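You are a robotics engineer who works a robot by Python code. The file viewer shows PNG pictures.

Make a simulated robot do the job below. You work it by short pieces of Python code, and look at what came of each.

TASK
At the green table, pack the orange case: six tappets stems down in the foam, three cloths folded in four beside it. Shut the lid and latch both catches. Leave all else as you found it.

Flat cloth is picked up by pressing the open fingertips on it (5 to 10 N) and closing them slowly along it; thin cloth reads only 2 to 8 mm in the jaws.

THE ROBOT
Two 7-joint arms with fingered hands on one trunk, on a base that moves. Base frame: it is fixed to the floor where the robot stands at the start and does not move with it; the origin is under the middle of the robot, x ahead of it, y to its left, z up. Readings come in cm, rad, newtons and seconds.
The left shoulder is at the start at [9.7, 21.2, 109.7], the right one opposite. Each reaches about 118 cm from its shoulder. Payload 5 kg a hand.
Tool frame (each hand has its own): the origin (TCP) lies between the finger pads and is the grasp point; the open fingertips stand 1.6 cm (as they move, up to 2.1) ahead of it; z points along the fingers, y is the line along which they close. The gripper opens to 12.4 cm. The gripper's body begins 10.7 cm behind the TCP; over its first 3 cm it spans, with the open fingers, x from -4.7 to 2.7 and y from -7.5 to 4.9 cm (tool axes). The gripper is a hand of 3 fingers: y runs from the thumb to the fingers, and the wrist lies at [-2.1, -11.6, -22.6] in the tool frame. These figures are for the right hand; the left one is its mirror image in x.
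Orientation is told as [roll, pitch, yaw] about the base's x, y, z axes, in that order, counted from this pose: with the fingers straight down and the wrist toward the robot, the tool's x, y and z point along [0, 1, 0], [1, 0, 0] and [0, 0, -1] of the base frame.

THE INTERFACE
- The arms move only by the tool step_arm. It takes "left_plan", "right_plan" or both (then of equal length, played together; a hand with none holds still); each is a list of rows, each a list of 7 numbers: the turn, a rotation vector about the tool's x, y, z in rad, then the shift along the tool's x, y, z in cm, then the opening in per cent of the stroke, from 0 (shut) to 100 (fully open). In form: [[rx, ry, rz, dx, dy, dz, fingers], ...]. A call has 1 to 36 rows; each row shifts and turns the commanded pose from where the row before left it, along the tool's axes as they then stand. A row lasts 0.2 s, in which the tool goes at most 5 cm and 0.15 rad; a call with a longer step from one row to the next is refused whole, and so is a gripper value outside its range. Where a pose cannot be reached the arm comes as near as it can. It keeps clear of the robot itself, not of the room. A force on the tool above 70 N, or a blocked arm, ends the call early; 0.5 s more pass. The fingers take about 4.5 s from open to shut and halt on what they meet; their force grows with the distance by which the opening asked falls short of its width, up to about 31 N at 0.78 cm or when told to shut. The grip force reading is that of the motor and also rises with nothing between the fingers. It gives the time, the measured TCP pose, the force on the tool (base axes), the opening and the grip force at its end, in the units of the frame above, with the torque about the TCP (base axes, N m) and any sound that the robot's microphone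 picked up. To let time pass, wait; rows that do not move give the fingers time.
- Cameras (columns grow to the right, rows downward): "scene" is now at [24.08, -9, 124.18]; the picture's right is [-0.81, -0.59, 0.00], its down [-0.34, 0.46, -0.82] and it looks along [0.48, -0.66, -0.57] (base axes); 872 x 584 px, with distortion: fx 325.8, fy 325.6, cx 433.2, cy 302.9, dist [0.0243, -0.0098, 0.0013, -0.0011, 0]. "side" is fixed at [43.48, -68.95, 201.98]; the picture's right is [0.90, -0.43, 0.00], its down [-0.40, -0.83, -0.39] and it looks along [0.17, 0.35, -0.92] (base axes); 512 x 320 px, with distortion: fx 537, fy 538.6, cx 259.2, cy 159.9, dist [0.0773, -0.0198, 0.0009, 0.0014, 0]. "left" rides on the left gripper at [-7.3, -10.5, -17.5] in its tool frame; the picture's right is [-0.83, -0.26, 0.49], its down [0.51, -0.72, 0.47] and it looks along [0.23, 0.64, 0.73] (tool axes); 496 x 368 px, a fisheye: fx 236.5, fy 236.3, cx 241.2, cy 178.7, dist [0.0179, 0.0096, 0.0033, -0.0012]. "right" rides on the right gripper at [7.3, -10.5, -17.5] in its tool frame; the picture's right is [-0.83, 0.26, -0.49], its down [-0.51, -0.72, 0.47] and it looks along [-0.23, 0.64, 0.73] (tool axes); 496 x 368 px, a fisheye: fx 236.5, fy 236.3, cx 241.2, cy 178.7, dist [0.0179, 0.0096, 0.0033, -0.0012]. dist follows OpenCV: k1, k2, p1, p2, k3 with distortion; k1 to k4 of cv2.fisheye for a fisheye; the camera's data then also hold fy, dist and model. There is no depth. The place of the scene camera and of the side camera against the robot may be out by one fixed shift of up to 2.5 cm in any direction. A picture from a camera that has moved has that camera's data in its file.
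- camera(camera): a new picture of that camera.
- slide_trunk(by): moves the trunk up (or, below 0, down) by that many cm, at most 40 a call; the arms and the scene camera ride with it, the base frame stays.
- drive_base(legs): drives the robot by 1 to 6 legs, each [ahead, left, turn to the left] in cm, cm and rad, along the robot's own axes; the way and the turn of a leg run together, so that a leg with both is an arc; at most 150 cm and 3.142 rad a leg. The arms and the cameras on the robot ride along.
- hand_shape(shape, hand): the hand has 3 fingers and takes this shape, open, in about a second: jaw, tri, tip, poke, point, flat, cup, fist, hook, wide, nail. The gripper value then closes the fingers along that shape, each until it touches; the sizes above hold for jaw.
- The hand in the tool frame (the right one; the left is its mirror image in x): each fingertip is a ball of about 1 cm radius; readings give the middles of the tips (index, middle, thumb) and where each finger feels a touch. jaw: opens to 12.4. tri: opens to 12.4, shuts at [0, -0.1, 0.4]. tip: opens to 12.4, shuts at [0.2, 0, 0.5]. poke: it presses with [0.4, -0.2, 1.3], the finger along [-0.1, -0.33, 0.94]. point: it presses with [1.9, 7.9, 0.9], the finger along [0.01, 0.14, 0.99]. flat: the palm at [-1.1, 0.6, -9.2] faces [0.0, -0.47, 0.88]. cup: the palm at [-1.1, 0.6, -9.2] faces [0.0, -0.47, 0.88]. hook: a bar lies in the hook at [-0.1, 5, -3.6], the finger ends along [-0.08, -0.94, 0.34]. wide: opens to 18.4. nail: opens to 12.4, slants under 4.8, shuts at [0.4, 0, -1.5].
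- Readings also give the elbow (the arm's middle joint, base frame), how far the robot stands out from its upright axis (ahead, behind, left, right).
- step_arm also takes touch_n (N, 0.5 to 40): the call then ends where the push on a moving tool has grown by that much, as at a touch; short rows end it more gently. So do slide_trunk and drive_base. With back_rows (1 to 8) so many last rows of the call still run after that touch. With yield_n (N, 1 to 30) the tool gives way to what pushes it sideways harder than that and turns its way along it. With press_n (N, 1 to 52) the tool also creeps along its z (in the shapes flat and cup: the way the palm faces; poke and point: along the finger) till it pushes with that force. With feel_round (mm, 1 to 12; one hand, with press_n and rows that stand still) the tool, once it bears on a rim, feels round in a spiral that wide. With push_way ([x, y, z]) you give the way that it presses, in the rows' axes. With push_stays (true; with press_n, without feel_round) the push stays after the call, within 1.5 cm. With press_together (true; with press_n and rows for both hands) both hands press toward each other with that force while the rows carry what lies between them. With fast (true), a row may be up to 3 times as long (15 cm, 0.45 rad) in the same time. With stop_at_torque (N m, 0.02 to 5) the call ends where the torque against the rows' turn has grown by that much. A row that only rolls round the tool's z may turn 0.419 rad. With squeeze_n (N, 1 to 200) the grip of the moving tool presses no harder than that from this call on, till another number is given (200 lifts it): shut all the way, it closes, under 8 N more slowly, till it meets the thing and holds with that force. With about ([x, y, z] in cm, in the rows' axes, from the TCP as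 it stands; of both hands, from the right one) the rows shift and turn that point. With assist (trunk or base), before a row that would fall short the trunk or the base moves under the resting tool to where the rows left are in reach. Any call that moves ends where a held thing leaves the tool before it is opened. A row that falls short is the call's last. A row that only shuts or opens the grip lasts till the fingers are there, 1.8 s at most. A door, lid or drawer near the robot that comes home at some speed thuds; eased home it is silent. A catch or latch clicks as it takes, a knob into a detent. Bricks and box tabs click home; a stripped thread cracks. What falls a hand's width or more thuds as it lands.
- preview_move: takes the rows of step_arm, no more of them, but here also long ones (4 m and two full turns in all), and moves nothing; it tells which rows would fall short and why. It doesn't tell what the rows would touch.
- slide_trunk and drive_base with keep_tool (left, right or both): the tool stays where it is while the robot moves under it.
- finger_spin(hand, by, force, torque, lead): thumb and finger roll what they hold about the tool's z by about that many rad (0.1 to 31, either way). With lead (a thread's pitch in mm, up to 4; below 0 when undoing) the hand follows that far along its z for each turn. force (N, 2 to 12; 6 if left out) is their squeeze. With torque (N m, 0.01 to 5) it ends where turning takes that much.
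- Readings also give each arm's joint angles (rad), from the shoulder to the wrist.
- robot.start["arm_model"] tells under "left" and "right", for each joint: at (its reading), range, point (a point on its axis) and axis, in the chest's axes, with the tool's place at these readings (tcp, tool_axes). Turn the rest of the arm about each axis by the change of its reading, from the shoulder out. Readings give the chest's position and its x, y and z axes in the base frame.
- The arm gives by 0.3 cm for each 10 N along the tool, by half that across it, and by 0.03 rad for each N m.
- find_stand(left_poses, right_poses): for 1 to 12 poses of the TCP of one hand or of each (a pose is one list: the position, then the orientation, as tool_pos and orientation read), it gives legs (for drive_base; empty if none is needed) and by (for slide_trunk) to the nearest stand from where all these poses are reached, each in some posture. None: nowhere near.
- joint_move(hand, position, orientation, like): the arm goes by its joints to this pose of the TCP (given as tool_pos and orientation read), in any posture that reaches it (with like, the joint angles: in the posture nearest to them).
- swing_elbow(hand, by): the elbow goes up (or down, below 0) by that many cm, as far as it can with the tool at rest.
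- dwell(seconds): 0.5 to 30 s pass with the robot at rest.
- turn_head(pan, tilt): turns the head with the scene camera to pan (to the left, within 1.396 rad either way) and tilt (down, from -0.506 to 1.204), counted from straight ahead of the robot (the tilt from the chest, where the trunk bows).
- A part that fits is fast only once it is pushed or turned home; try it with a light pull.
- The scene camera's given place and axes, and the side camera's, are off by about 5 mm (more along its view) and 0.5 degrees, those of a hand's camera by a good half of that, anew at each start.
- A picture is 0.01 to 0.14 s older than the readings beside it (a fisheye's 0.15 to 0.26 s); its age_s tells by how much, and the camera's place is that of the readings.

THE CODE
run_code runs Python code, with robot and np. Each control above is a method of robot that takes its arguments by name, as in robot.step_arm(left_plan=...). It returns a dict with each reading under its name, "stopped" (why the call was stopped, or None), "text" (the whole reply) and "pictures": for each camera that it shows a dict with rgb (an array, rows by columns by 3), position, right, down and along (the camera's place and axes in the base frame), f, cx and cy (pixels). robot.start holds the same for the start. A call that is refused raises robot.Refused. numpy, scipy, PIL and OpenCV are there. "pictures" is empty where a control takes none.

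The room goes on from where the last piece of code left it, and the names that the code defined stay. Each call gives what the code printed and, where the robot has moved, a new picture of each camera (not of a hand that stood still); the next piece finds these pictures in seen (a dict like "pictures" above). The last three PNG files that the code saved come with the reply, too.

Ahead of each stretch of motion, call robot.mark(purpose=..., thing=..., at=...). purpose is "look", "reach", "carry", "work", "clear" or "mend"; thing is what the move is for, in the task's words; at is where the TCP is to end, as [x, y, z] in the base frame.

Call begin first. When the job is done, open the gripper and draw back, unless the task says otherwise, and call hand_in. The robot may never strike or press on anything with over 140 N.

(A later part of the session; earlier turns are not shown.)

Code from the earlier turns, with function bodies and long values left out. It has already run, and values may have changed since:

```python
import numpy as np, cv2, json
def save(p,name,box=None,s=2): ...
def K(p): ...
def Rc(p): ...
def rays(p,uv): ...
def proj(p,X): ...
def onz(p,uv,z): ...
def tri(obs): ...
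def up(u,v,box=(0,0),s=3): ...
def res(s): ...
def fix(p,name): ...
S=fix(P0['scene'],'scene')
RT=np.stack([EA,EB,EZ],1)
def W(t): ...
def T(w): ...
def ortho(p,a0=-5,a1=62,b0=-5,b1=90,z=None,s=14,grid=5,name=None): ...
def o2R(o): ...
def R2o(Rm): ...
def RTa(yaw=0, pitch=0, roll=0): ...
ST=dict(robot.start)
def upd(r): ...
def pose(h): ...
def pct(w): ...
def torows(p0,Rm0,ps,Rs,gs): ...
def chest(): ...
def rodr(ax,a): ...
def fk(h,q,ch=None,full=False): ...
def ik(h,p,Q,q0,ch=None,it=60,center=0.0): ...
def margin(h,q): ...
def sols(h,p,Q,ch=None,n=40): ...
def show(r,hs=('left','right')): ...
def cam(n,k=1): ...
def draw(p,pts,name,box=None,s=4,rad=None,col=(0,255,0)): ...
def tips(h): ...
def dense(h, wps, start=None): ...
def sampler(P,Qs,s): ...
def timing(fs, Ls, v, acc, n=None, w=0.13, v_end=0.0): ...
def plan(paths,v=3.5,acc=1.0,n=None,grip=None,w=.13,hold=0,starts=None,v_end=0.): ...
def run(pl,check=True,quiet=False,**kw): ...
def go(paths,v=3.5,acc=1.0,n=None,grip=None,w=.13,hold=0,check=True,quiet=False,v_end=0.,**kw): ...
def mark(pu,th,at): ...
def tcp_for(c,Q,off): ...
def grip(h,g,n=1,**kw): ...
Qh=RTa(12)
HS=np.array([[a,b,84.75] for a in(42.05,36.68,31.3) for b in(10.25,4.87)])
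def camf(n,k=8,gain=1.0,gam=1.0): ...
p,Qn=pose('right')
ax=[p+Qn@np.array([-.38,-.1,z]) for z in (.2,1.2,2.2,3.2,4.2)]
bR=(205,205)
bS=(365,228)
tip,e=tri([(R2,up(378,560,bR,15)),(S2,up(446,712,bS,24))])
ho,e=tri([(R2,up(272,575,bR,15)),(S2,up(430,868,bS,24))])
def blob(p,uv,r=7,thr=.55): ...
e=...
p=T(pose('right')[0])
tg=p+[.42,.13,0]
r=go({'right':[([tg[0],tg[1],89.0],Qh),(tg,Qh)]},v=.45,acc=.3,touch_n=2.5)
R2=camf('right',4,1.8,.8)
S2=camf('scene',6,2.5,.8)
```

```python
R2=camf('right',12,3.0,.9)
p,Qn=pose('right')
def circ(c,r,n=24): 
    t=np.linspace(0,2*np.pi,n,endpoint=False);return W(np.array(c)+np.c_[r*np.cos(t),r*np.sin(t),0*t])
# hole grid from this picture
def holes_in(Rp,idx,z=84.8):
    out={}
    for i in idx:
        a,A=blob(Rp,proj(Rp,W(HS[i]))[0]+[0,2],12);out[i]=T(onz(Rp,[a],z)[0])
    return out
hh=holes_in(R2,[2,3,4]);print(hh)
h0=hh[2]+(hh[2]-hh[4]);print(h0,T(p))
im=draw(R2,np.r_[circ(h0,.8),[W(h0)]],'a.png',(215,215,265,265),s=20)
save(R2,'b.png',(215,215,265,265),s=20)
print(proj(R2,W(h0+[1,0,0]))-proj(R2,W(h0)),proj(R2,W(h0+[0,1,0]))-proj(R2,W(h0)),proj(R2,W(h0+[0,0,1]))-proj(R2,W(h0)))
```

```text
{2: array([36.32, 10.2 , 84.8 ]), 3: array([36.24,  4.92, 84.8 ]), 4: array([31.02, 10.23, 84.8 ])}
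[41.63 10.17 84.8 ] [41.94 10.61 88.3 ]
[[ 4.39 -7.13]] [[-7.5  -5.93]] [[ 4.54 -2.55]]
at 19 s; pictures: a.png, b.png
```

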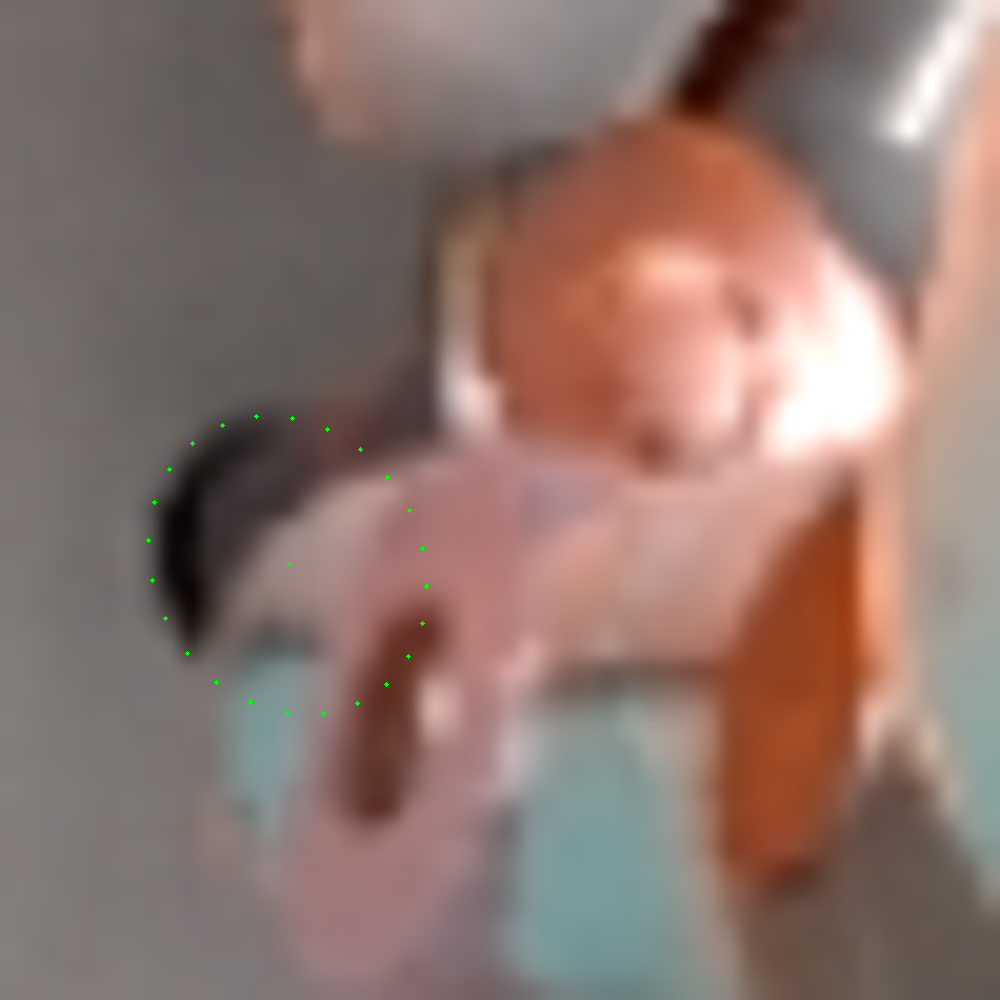

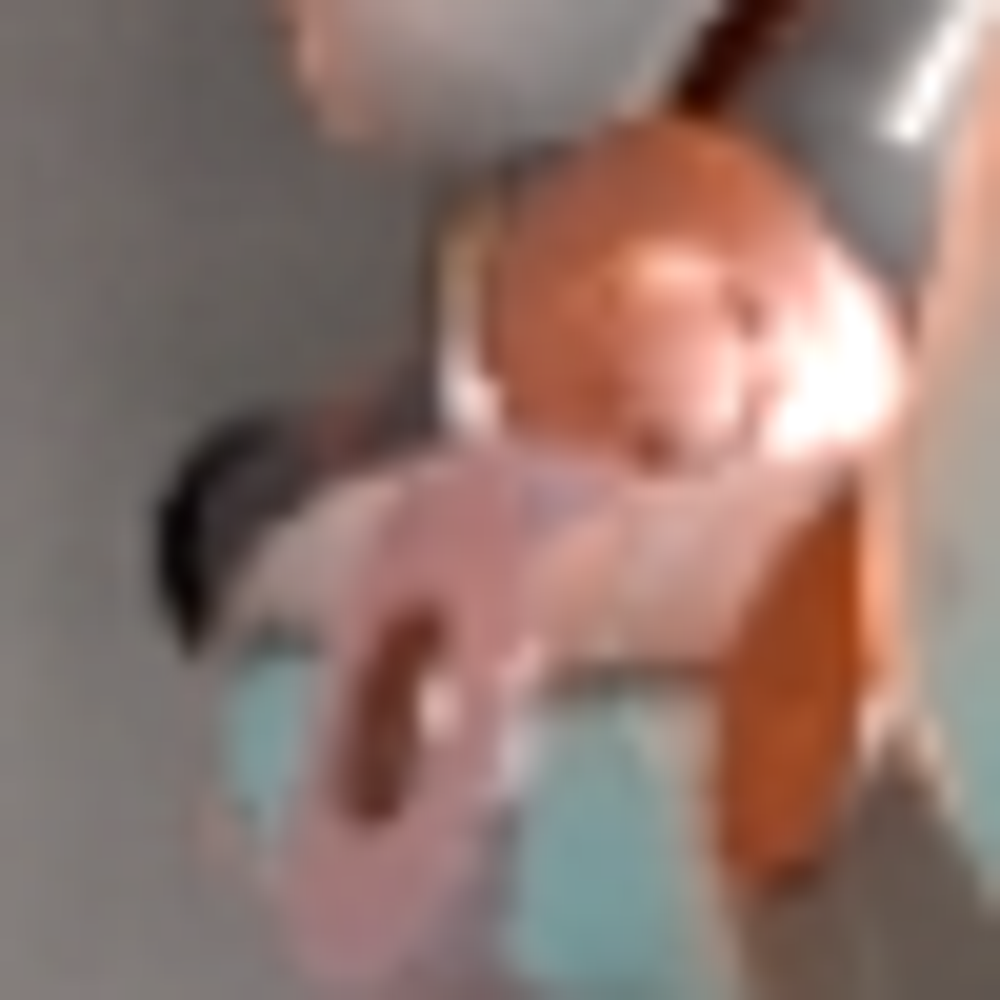

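```python
p=T(pose('right')[0]);tg=p+[-.18,.08,0];tg[2]=86.5
mark('carry','first tappet',tg)
r=go({'right':[([tg[0],tg[1],p[2]+.02],Qh),(tg,Qh)]},v=.3,acc=.15,touch_n=3)
print(ST['right_fingertips'],r.get('right_touch'))
R2=camf('right',4,2.4,.9);S2=camf('scene',6,2.5,.8)
save(R2,'a.png',(195,195,295,295),s=10)
save(S2,'b.png',(360,228,420,288),s=16)
```

```text
rows 9
t 21.8 stopped: stopped in row 9 (right hand): the force on the tool changed by as much as was asked; the commanded pose now lies on the row's line, as far along as the tool got
right T [41.78 10.63 86.83] z [ 0.01  0.   -1.  ] y [0.98 0.2  0.01] F [-1.68  0.39  0.9 ] open 1.56 grip 8.2 q [ 1.85  1.31 -1.16  1.57  1.19 -1.07  0.49] elb [ -6.94 -16.86 105.8 ]
   right_touch : [[0.14, 0.9, 0.43], [-1.19, 0.91, 0.36], [-0.17, -1.27, 0.35]]
   right joints allow a turn about the tool's z of : [2.967, -2.094]
   stopped in row 9 (right hand) : the force on the tool changed by as much as was asked; the commanded pose now lies on the row's line, as far along as the tool got
[[0.78, 1.4, 0.41], [-1.65, 1.6, 0.38], [0.13, -2.11, 0.3]] [[0.14, 0.9, 0.43], [-1.19, 0.91, 0.36], [-0.17, -1.27, 0.35]]
at 22 s; pictures: scene, right, side, a.png, b.png
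```

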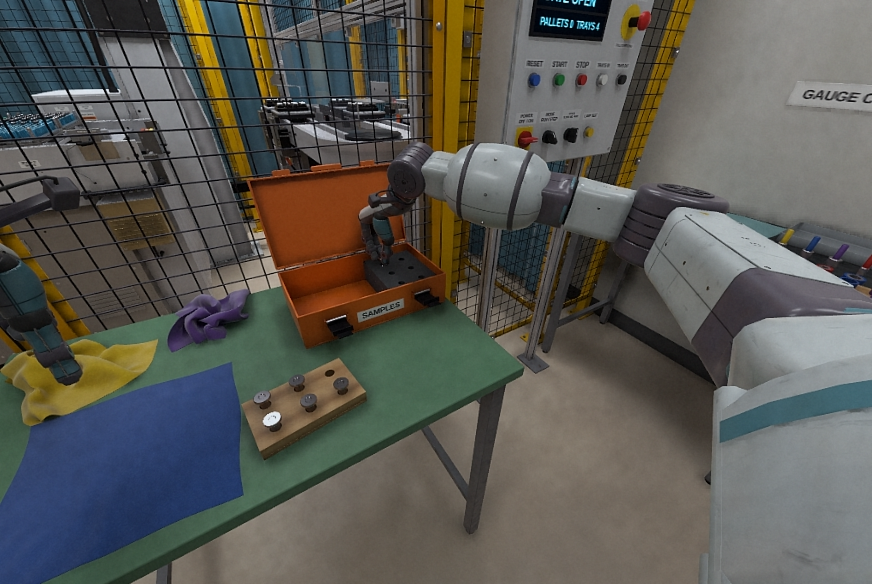

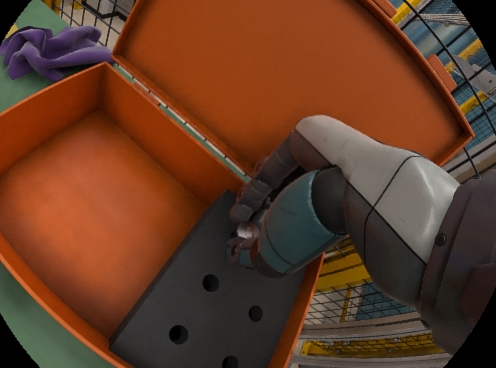

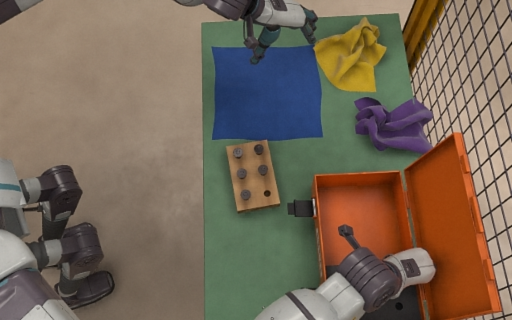

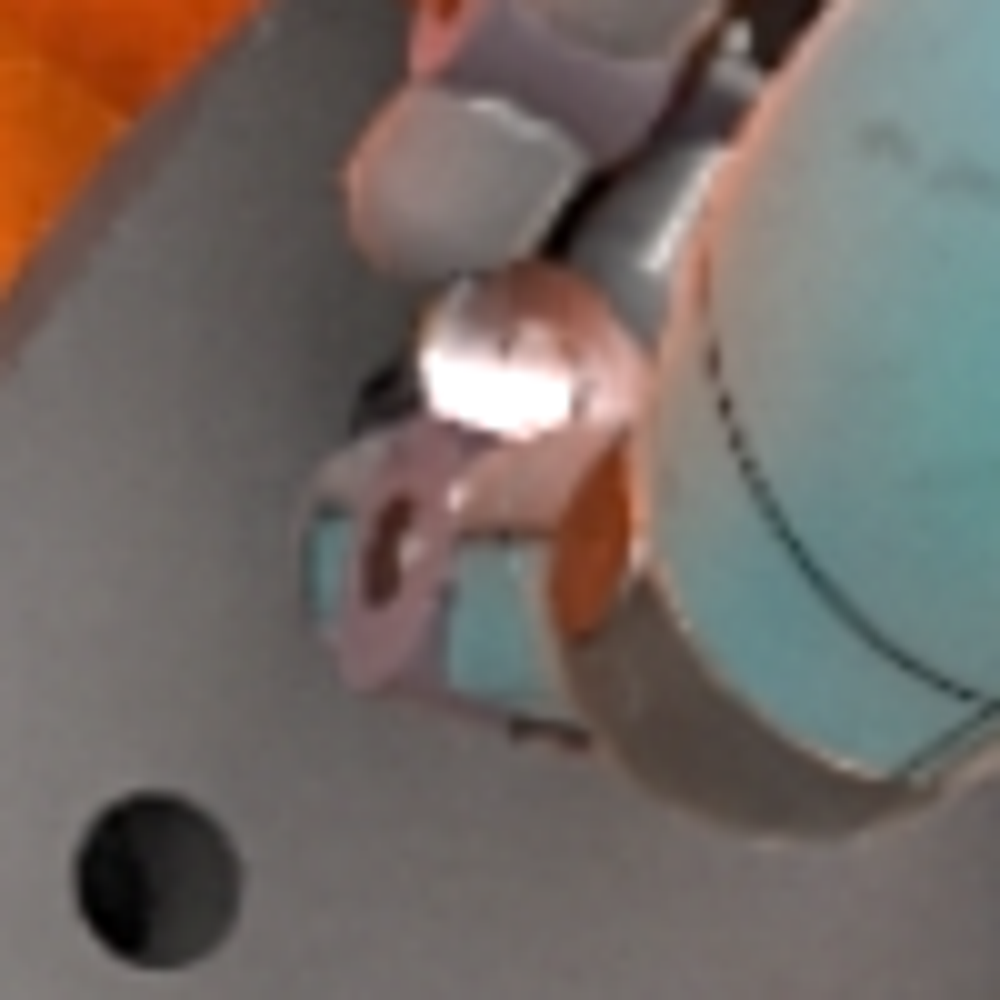

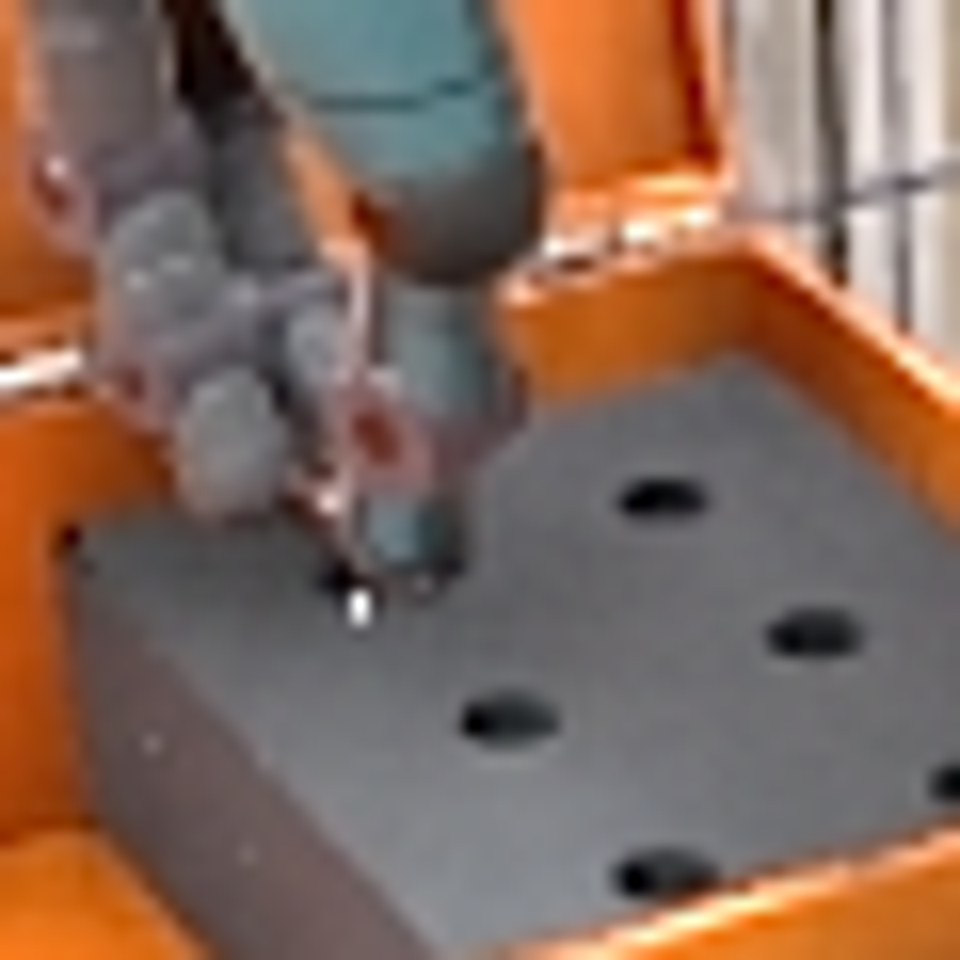

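```python
p=T(pose('right')[0]);tg=p+[-.12,.03,-.3]
r=go({'right':[(tg,Qh)]},v=.25,acc=.2,touch_n=3)
mark('clear','first tappet',tg+[-2,2,4.5])
r=grip('right',pct(3.3),1)
r=go({'right':[(tg+[0,0,2],Qh),(tg+[-2,2,4.5],RTa(14))]},v=2,acc=.7)
R2=camf('right',4,1.5,.9);S2=camf('scene',6,2.,.8)
save(R2,'a.png',(150,170,330,350),s=6)
save(S2,'b.png',(360,228,450,298),s=12)
```

```text
rows 3
t 23.1 stopped: stopped in row 3 (right hand): the force on the tool changed by as much as was asked; the commanded pose now lies on the row's line, as far along as the tool got
right T [41.68 10.64 86.74] z [ 0.01 -0.   -1.  ] y [0.98 0.2  0.01] F [-2.01  0.14  0.6 ] open 1.57 grip 10.4 q [ 1.85  1.31 -1.16  1.57  1.19 -1.06  0.49] elb [ -7.02 -16.99 105.8 ]
   right_touch : [[0.27, 0.77, 0.51], [-1.17, 0.88, 0.51], [-0.31, -1.31, 0.28]]
   right joints allow a turn about the tool's z of : [2.967, -2.094]
   stopped in row 3 (right hand) : the force on the tool changed by as much as was asked; the commanded pose now lies on the row's line, as far along as the tool got
t 24.5 stopped: None
right T [41.62 10.66 86.88] z [ 0.01  0.   -1.  ] y [0.98 0.2  0.01] F [-7.03 -0.54  3.6 ] open 3.39 grip 0.0 q [ 1.85  1.31 -1.16  1.57  1.19 -1.07  0.49] elb [ -6.91 -16.96 105.79]
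   left_mean force : [-0.08, 0.04, 0.13]
   right_mean force : [-3.98, 1.15, 2.32]
   right_touch : [None, [-1.71, 5.0, -0.17], None]
   right joints allow a turn about the tool's z of : [2.967, -2.094]
rows 6
t 26.3 stopped: None
right T [39.84 12.69 90.89] z [-0. -0. -1.] y [ 0.97  0.24 -0.  ] F [ 0.   0.  -0.1] open 3.28 grip 0.0 q [ 1.89  1.31 -1.11  1.62  1.22 -1.15  0.47] elb [ -6.83 -16.92 106.51]
   right joints allow a turn about the tool's z of : [2.967, -2.094]
at 26 s; pictures: scene, right, side, a.png, b.png
```

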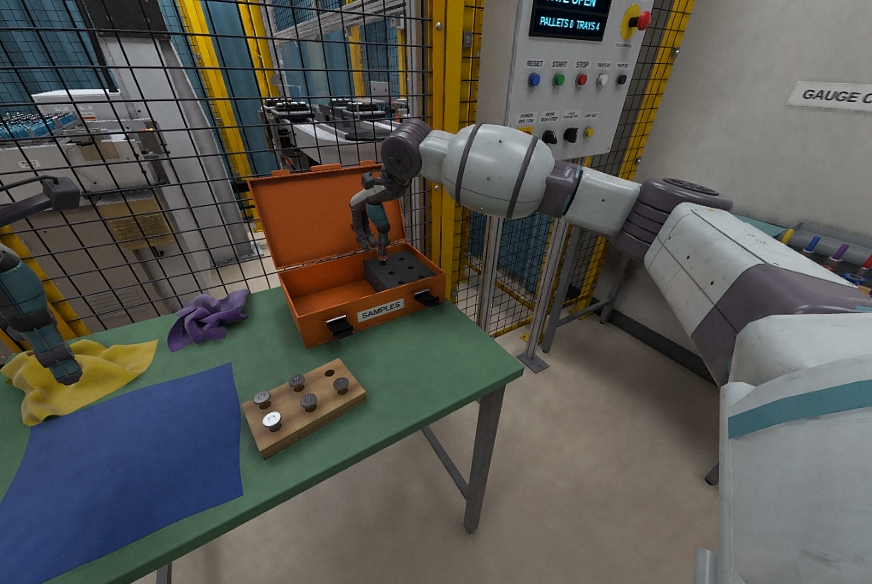

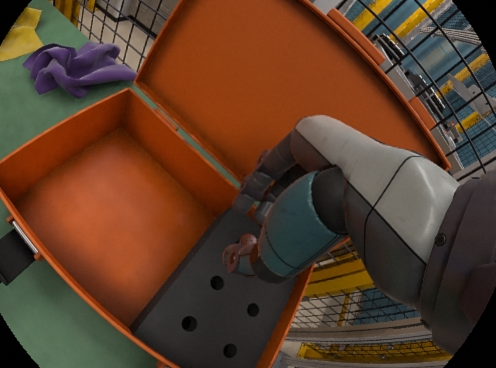

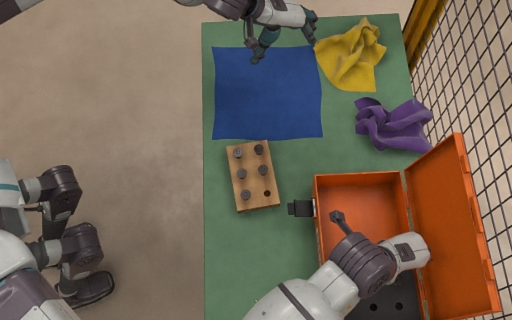

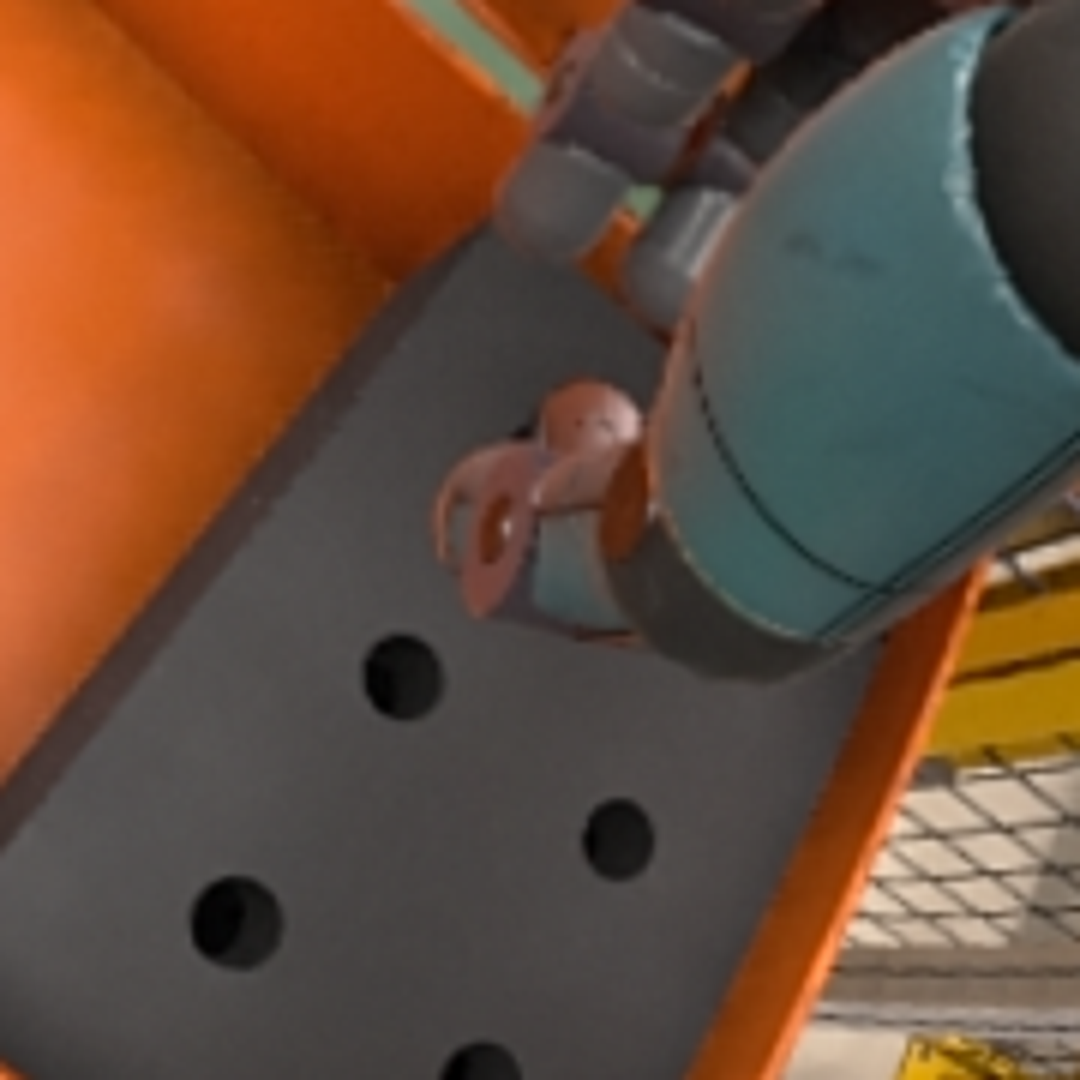

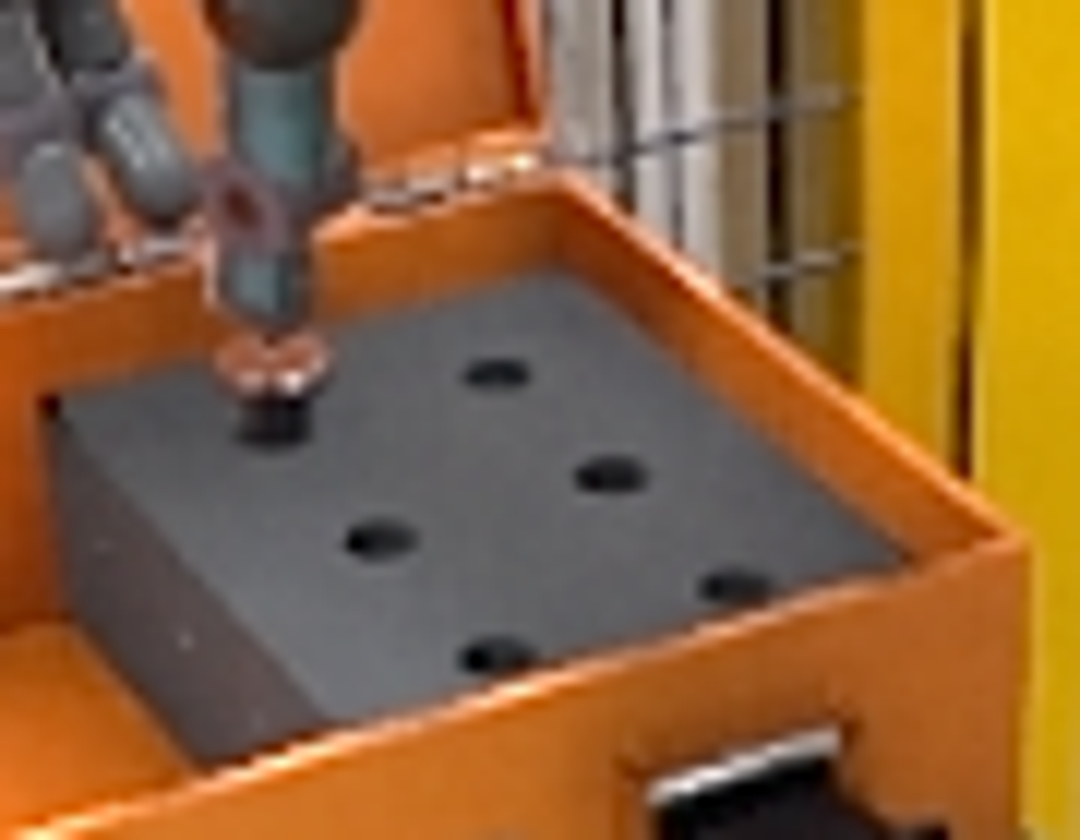

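```python
print('stand foot',T(onz(S,[(535,362)],0)[0]))
for z in (100,105,110): print('panel corner at',z,T(onz(S,[(500,167)],z)[0]))
TP={'t1':(8.88,42.64),'t2':(14.03,43.41),'t3':(9.64,37.28),'t4':(14.72,37.95),'t5':(10.37,31.9)}
OFF=np.array([-.38,-.04,0])
def fetch(k,yaw,name,via):
    Q=RTa(yaw);tg=tcp_for([*TP[k],82.78],Q,OFF)
    mark('reach',name,tg)
    r=go({'right':via+[(tg+[1.2,-1.2,5.5],Q),(tg+[0,0,2.6],Q),(tg,Q)]},v=3.5,acc=.45,grip={'right':pct(3.5)})
    r=grip('right',0,1,squeeze_n=10);print(ST['right_fingertips'])
    return r
r=fetch('t4',48,'second tappet',[([27,22,92],RTa(30))])
R2=camf('right',4,1.3,.9);S2=camf('scene',4,1.5,.8)
save(R2,'a.png',(170,160,310,300),s=7)
save(S2,'b.png',(250,330,370,430),s=9)
```

```text
stand foot [ 49.43 -72.78   0.  ]
panel corner at 100 [ 57.44 -40.28 100.  ]
panel corner at 105 [ 39.91 -24.39 105.  ]
panel corner at 110 [ 22.38  -8.5  110.  ]
rows 20
t 30.5 stopped: None
right T [14.38 38.18 82.82] z [-0.  0. -1.] y [0.67 0.74 0.  ] F [0.  0.  0.2] open 3.39 grip 0.1 q [ 1.76  1.22 -1.19  2.21  1.11 -1.08  0.59] elb [ -4.56 -14.25 102.8 ]
   right joints allow a turn about the tool's z of : [2.269, -3.665]
t 32.0 stopped: None
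right T [14.37 38.18 82.86] z [-0.  0. -1.] y [0.67 0.74 0.  ] F [-0.28 -0.12 -0.1 ] open 1.38 grip 10.1 q [ 1.76  1.22 -1.19  2.21  1.11 -1.08  0.59] elb [ -4.56 -14.25 102.8 ]
   left_mean force : [-0.46, 0.08, -0.05]
   right_mean force : [-0.09, 0.09, 0.21]
   right_touch : [[0.39, 0.82, 0.47], [-1.14, 1.01, 0.53], [-0.1, -1.18, 0.25]]
   right joints allow a turn about the tool's z of : [2.269, -3.665]
[[0.91, 1.36, 0.51], [-1.58, 1.72, 0.55], [0.0, -1.98, 0.34]]
at 32 s; pictures: scene, right, side, a.png, b.png
```

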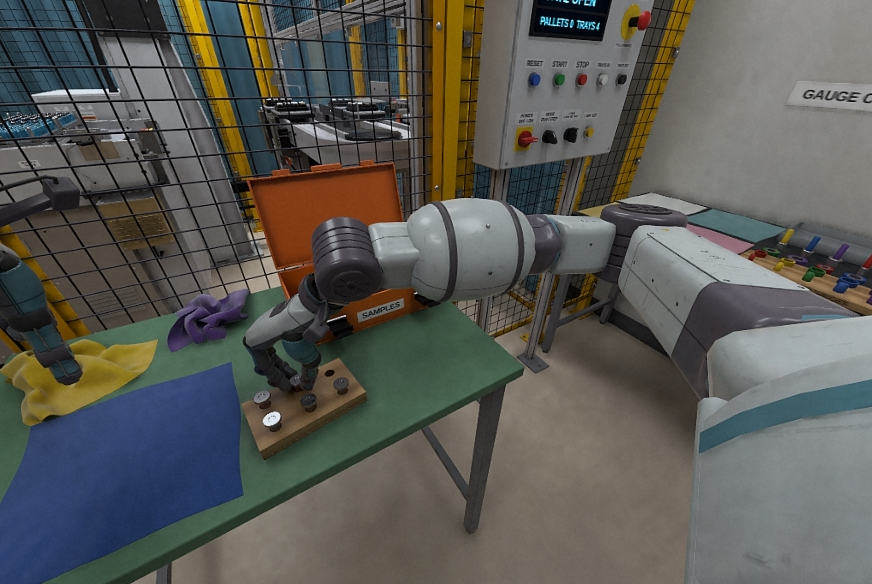

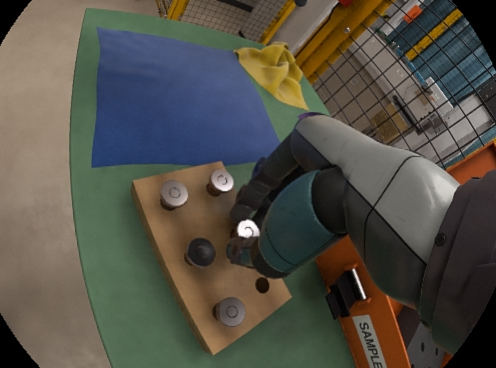

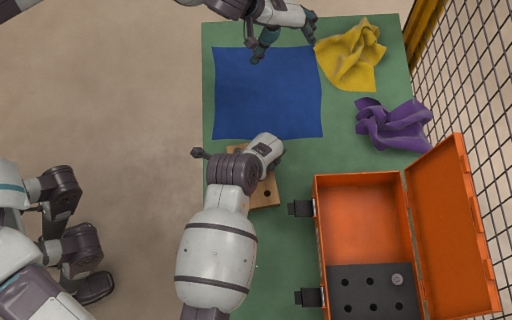

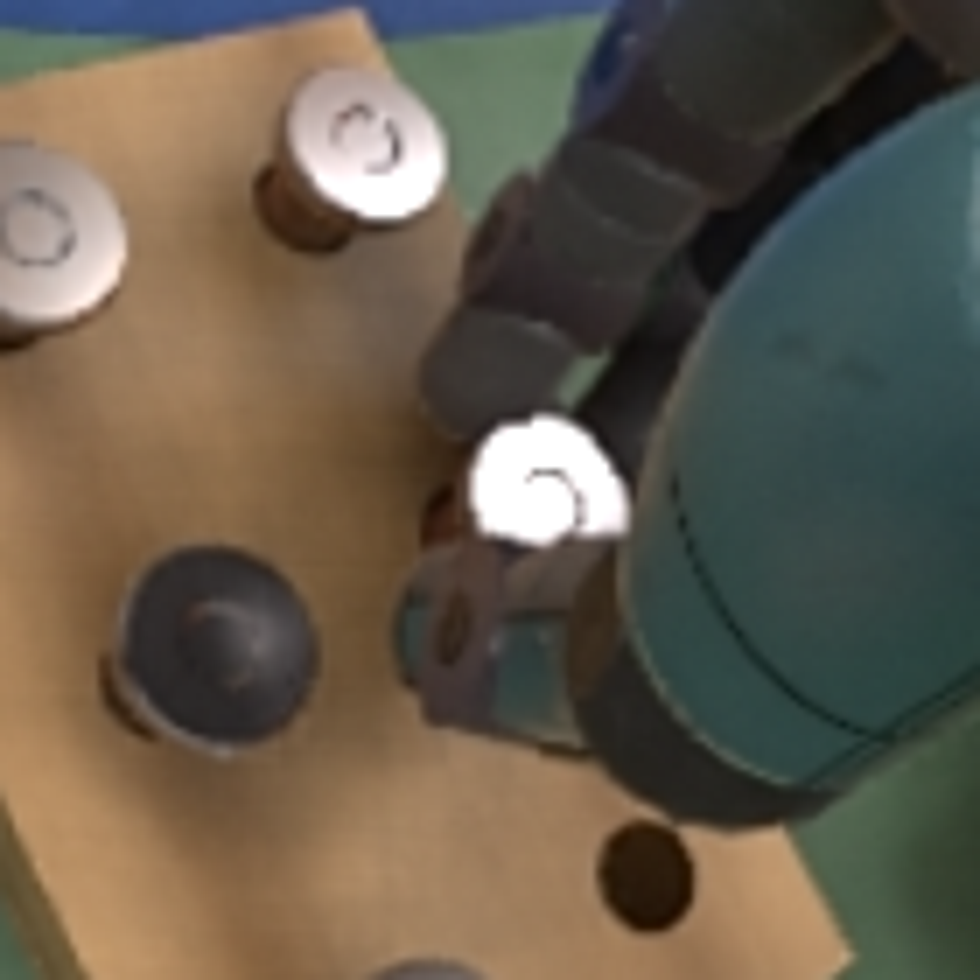

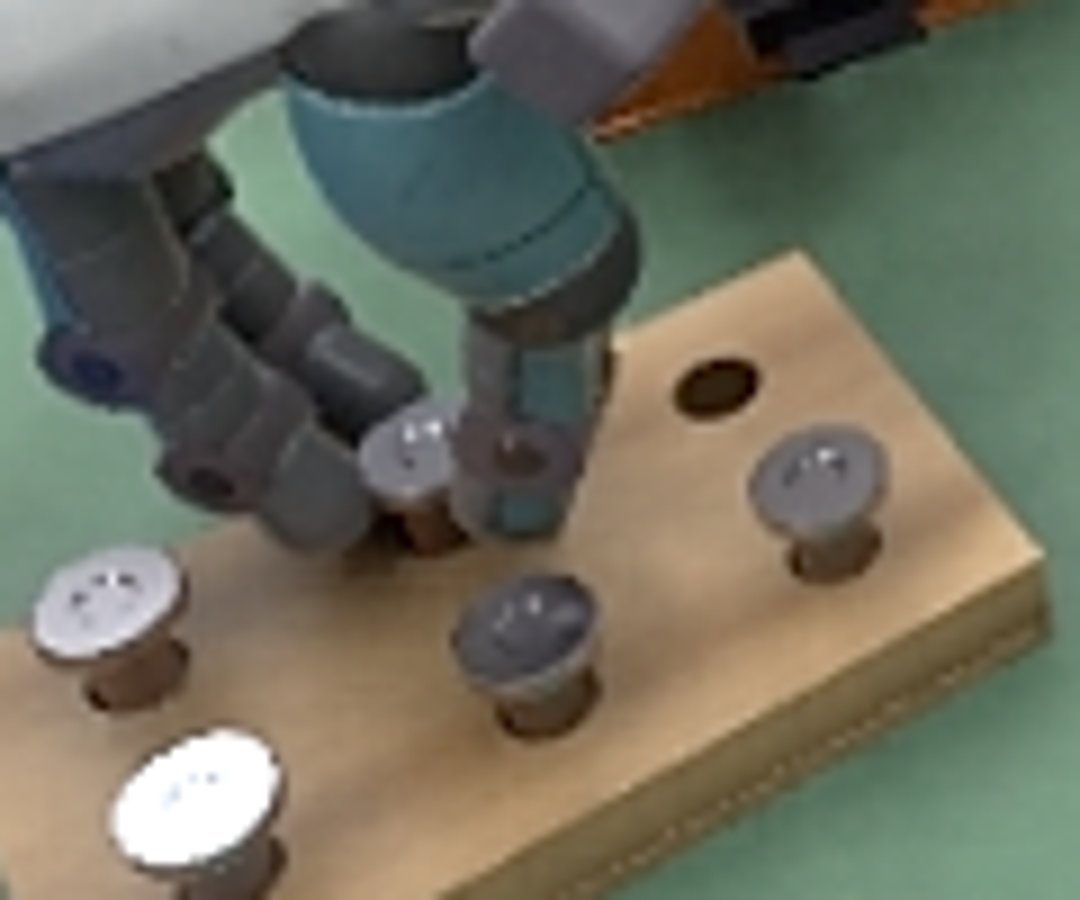

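```python
HR=np.array([[41.68,10.22],[41.62,4.92],[36.35,10.24],[36.28,4.94],[31.03,10.26],[30.97,4.96]])
def headoff(r=None):
    t=np.array(ST['right_touch'],float)
    A=np.c_[2*t[:,:2],np.ones(3)];c=np.linalg.solve(A,(t[:,:2]**2).sum(1));return np.array([c[0],c[1],0])
def carry(i,yaw,name,look=True):
    p,Q=pose('right');p=T(p);Qh=RTa(yaw)
    tg=tcp_for([*HR[i],89.2],Qh,OFF)
    mark('carry',name,tg)
    d=tg-p;d[2]=0;u=d/np.linalg.norm(d)
    r=go({'right':[(p+[0,0,2.2],Q),(p+[0,0,4.2],Q),(p+d*.35+[0,0,9.3],Q),(tg-u*3.5+[0,0,2.9],Qh),(tg,Qh)]},v=3.2,acc=.5,hold=1)
    print(ST['right_fingertips'],'head',headoff())
    if look: sight(i)
def sight(i):
    global R2,S2
    R2=camf('right',8,2.6,.9);S2=camf('scene',10,2.5,.8);p,Qn=pose('right')
    ho=headoff()
    offs=[]
    for j in range(6):
        if j in FILLED or j==i: continue
        uv=proj(R2,W([*HR[j],84.8]))[0]
        if not(15<uv[0]<480 and 15<uv[1]<352): continue
        a,A=blob(R2,uv,12);X=T(onz(R2,[a],84.8)[0]);print(' hole',j,X[:2]-HR[j],round(A))
    tipw=p+Qn@(ho+[0,0,3.5]);print('tip nominal',T(tipw),'hole',HR[i])
    c=proj(R2,tipw)[0].astype(int);box=(c[0]-20,c[1]-30,c[0]+35,c[1]+22)
    draw(R2,np.r_[circ([*HR[i],84.8],.8),circ(T(tipw),.65,12)],'a.png',box,s=18)
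    c=proj(S2,tipw)[0].astype(int);box=(c[0]-22,c[1]-26,c[0]+22,c[1]+14)
    draw(S2,[W([*HS[i][:2],84.8]),W([*HS[i][:2],85.8]),W([*HS[i][:2],86.8]),W([*HS[i][:2],87.8])],'b.png',box,s=22)
FILLED=[0]
carry(1,48,'second tappet')
```

```text
rows 23
t 36.7 stopped: None
right T [41.47  5.24 89.18] z [ 0.  0. -1.] y [0.67 0.74 0.  ] F [-0.26  0.11 -0.4 ] open 1.53 grip 9.6 q [ 1.85  1.31 -1.06  1.31  1.75 -1.14 -0.53] elb [ -6.92 -16.96 106.01]
   right_touch : [[0.37, 0.76, 0.56], [-1.08, 0.96, 0.52], [-0.14, -1.22, 0.27]]
   right joints allow a turn about the tool's z of : [3.665, -1.396]
[[0.91, 1.36, 0.51], [-1.61, 1.56, 0.58], [0.09, -1.99, 0.24]] head [-0.48 -0.08  0.  ]
 hole 2 [ 0.17 -0.43] 166
 hole 3 [ 0.18 -0.41] 201
 hole 4 [ 0.23 -0.4 ] 207
 hole 5 [ 0.24 -0.39] 245
tip nominal [41.78  4.86 85.68] hole [41.62  4.92]
at 37 s; pictures: scene, right, side, a.png, b.png
```

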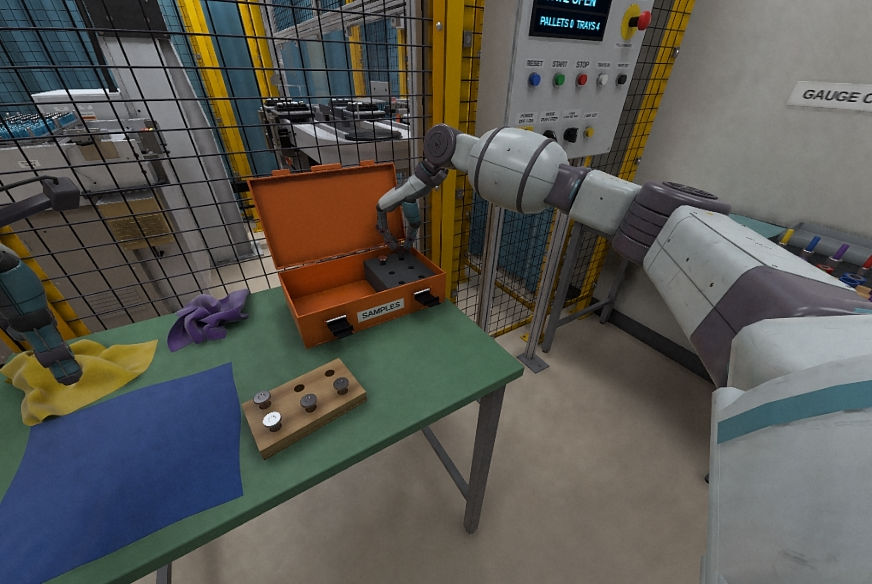

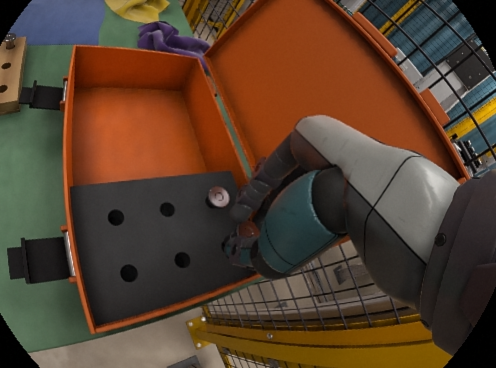

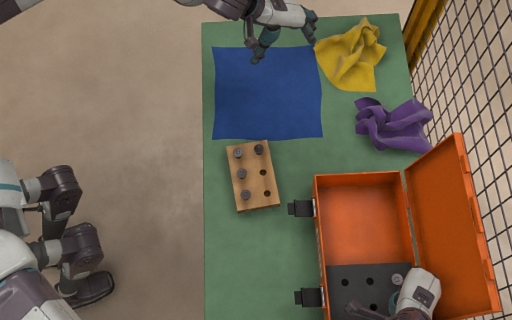

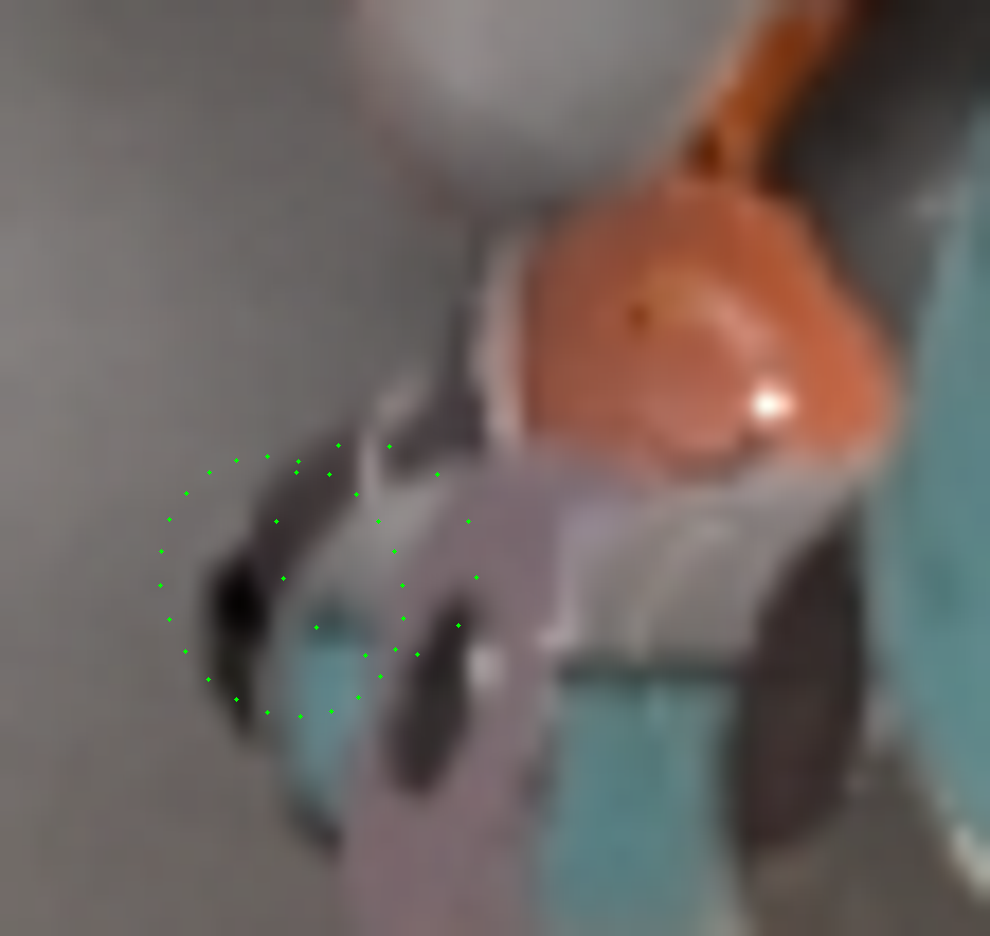

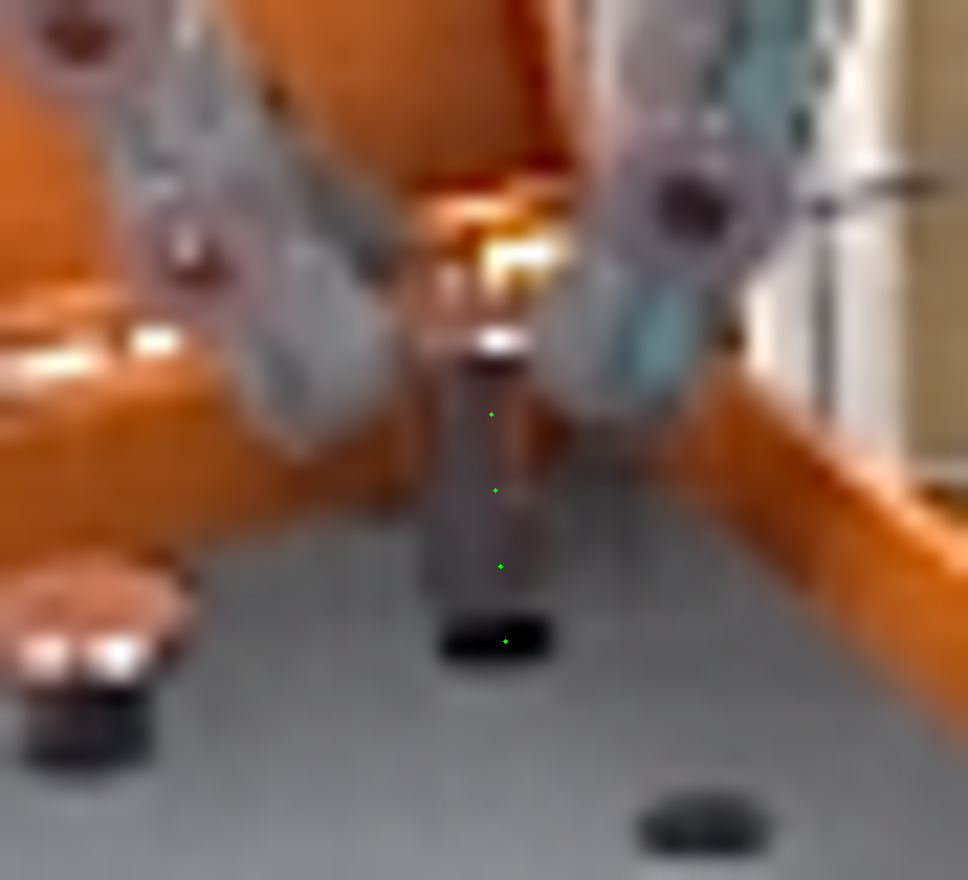

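```python
def insert(d,name):
    p,Q=pose('right');p=T(p);tg=p+[d[0],d[1],0];tg[2]=86.75
    Qv=RTa(np.degrees(np.arctan2(*(RT.T@Q[:,1])[[1,0]])))
    mark('carry',name,tg)
    r=go({'right':[([tg[0],tg[1],88.7],Qv),(tg,Qv)]},v=.36,acc=.2,touch_n=3)
    print(ST['right_fingertips'],r.get('right_touch'));return r
r=insert([.2,-.25],'second tappet')
R2=camf('right',4,2.4,.9);S2=camf('scene',6,2.5,.8)
save(R2,'a.png',(195,195,295,295),s=8)
save(S2,'b.png',(370,222,430,282),s=14)
```

```text
rows 9
t 38.8 stopped: None
right T [41.64  4.94 86.78] z [ 0. -0. -1.] y [ 0.67  0.74 -0.  ] F [ 0.11  0.26 -0.3 ] open 1.53 grip 10.0 q [ 1.81  1.31 -1.06  1.3   1.76 -1.1  -0.55] elb [ -7.04 -16.92 105.39]
   right_touch : [[0.41, 0.8, 0.5], [-1.15, 1.0, 0.5], [-0.14, -1.24, 0.32]]
   right joints allow a turn about the tool's z of : [3.665, -1.396]
[[0.91, 1.36, 0.51], [-1.61, 1.56, 0.58], [0.09, -1.99, 0.24]] [[0.41, 0.8, 0.5], [-1.15, 1.0, 0.5], [-0.14, -1.24, 0.32]]
at 39 s; pictures: scene, right, side, a.png, b.png
```

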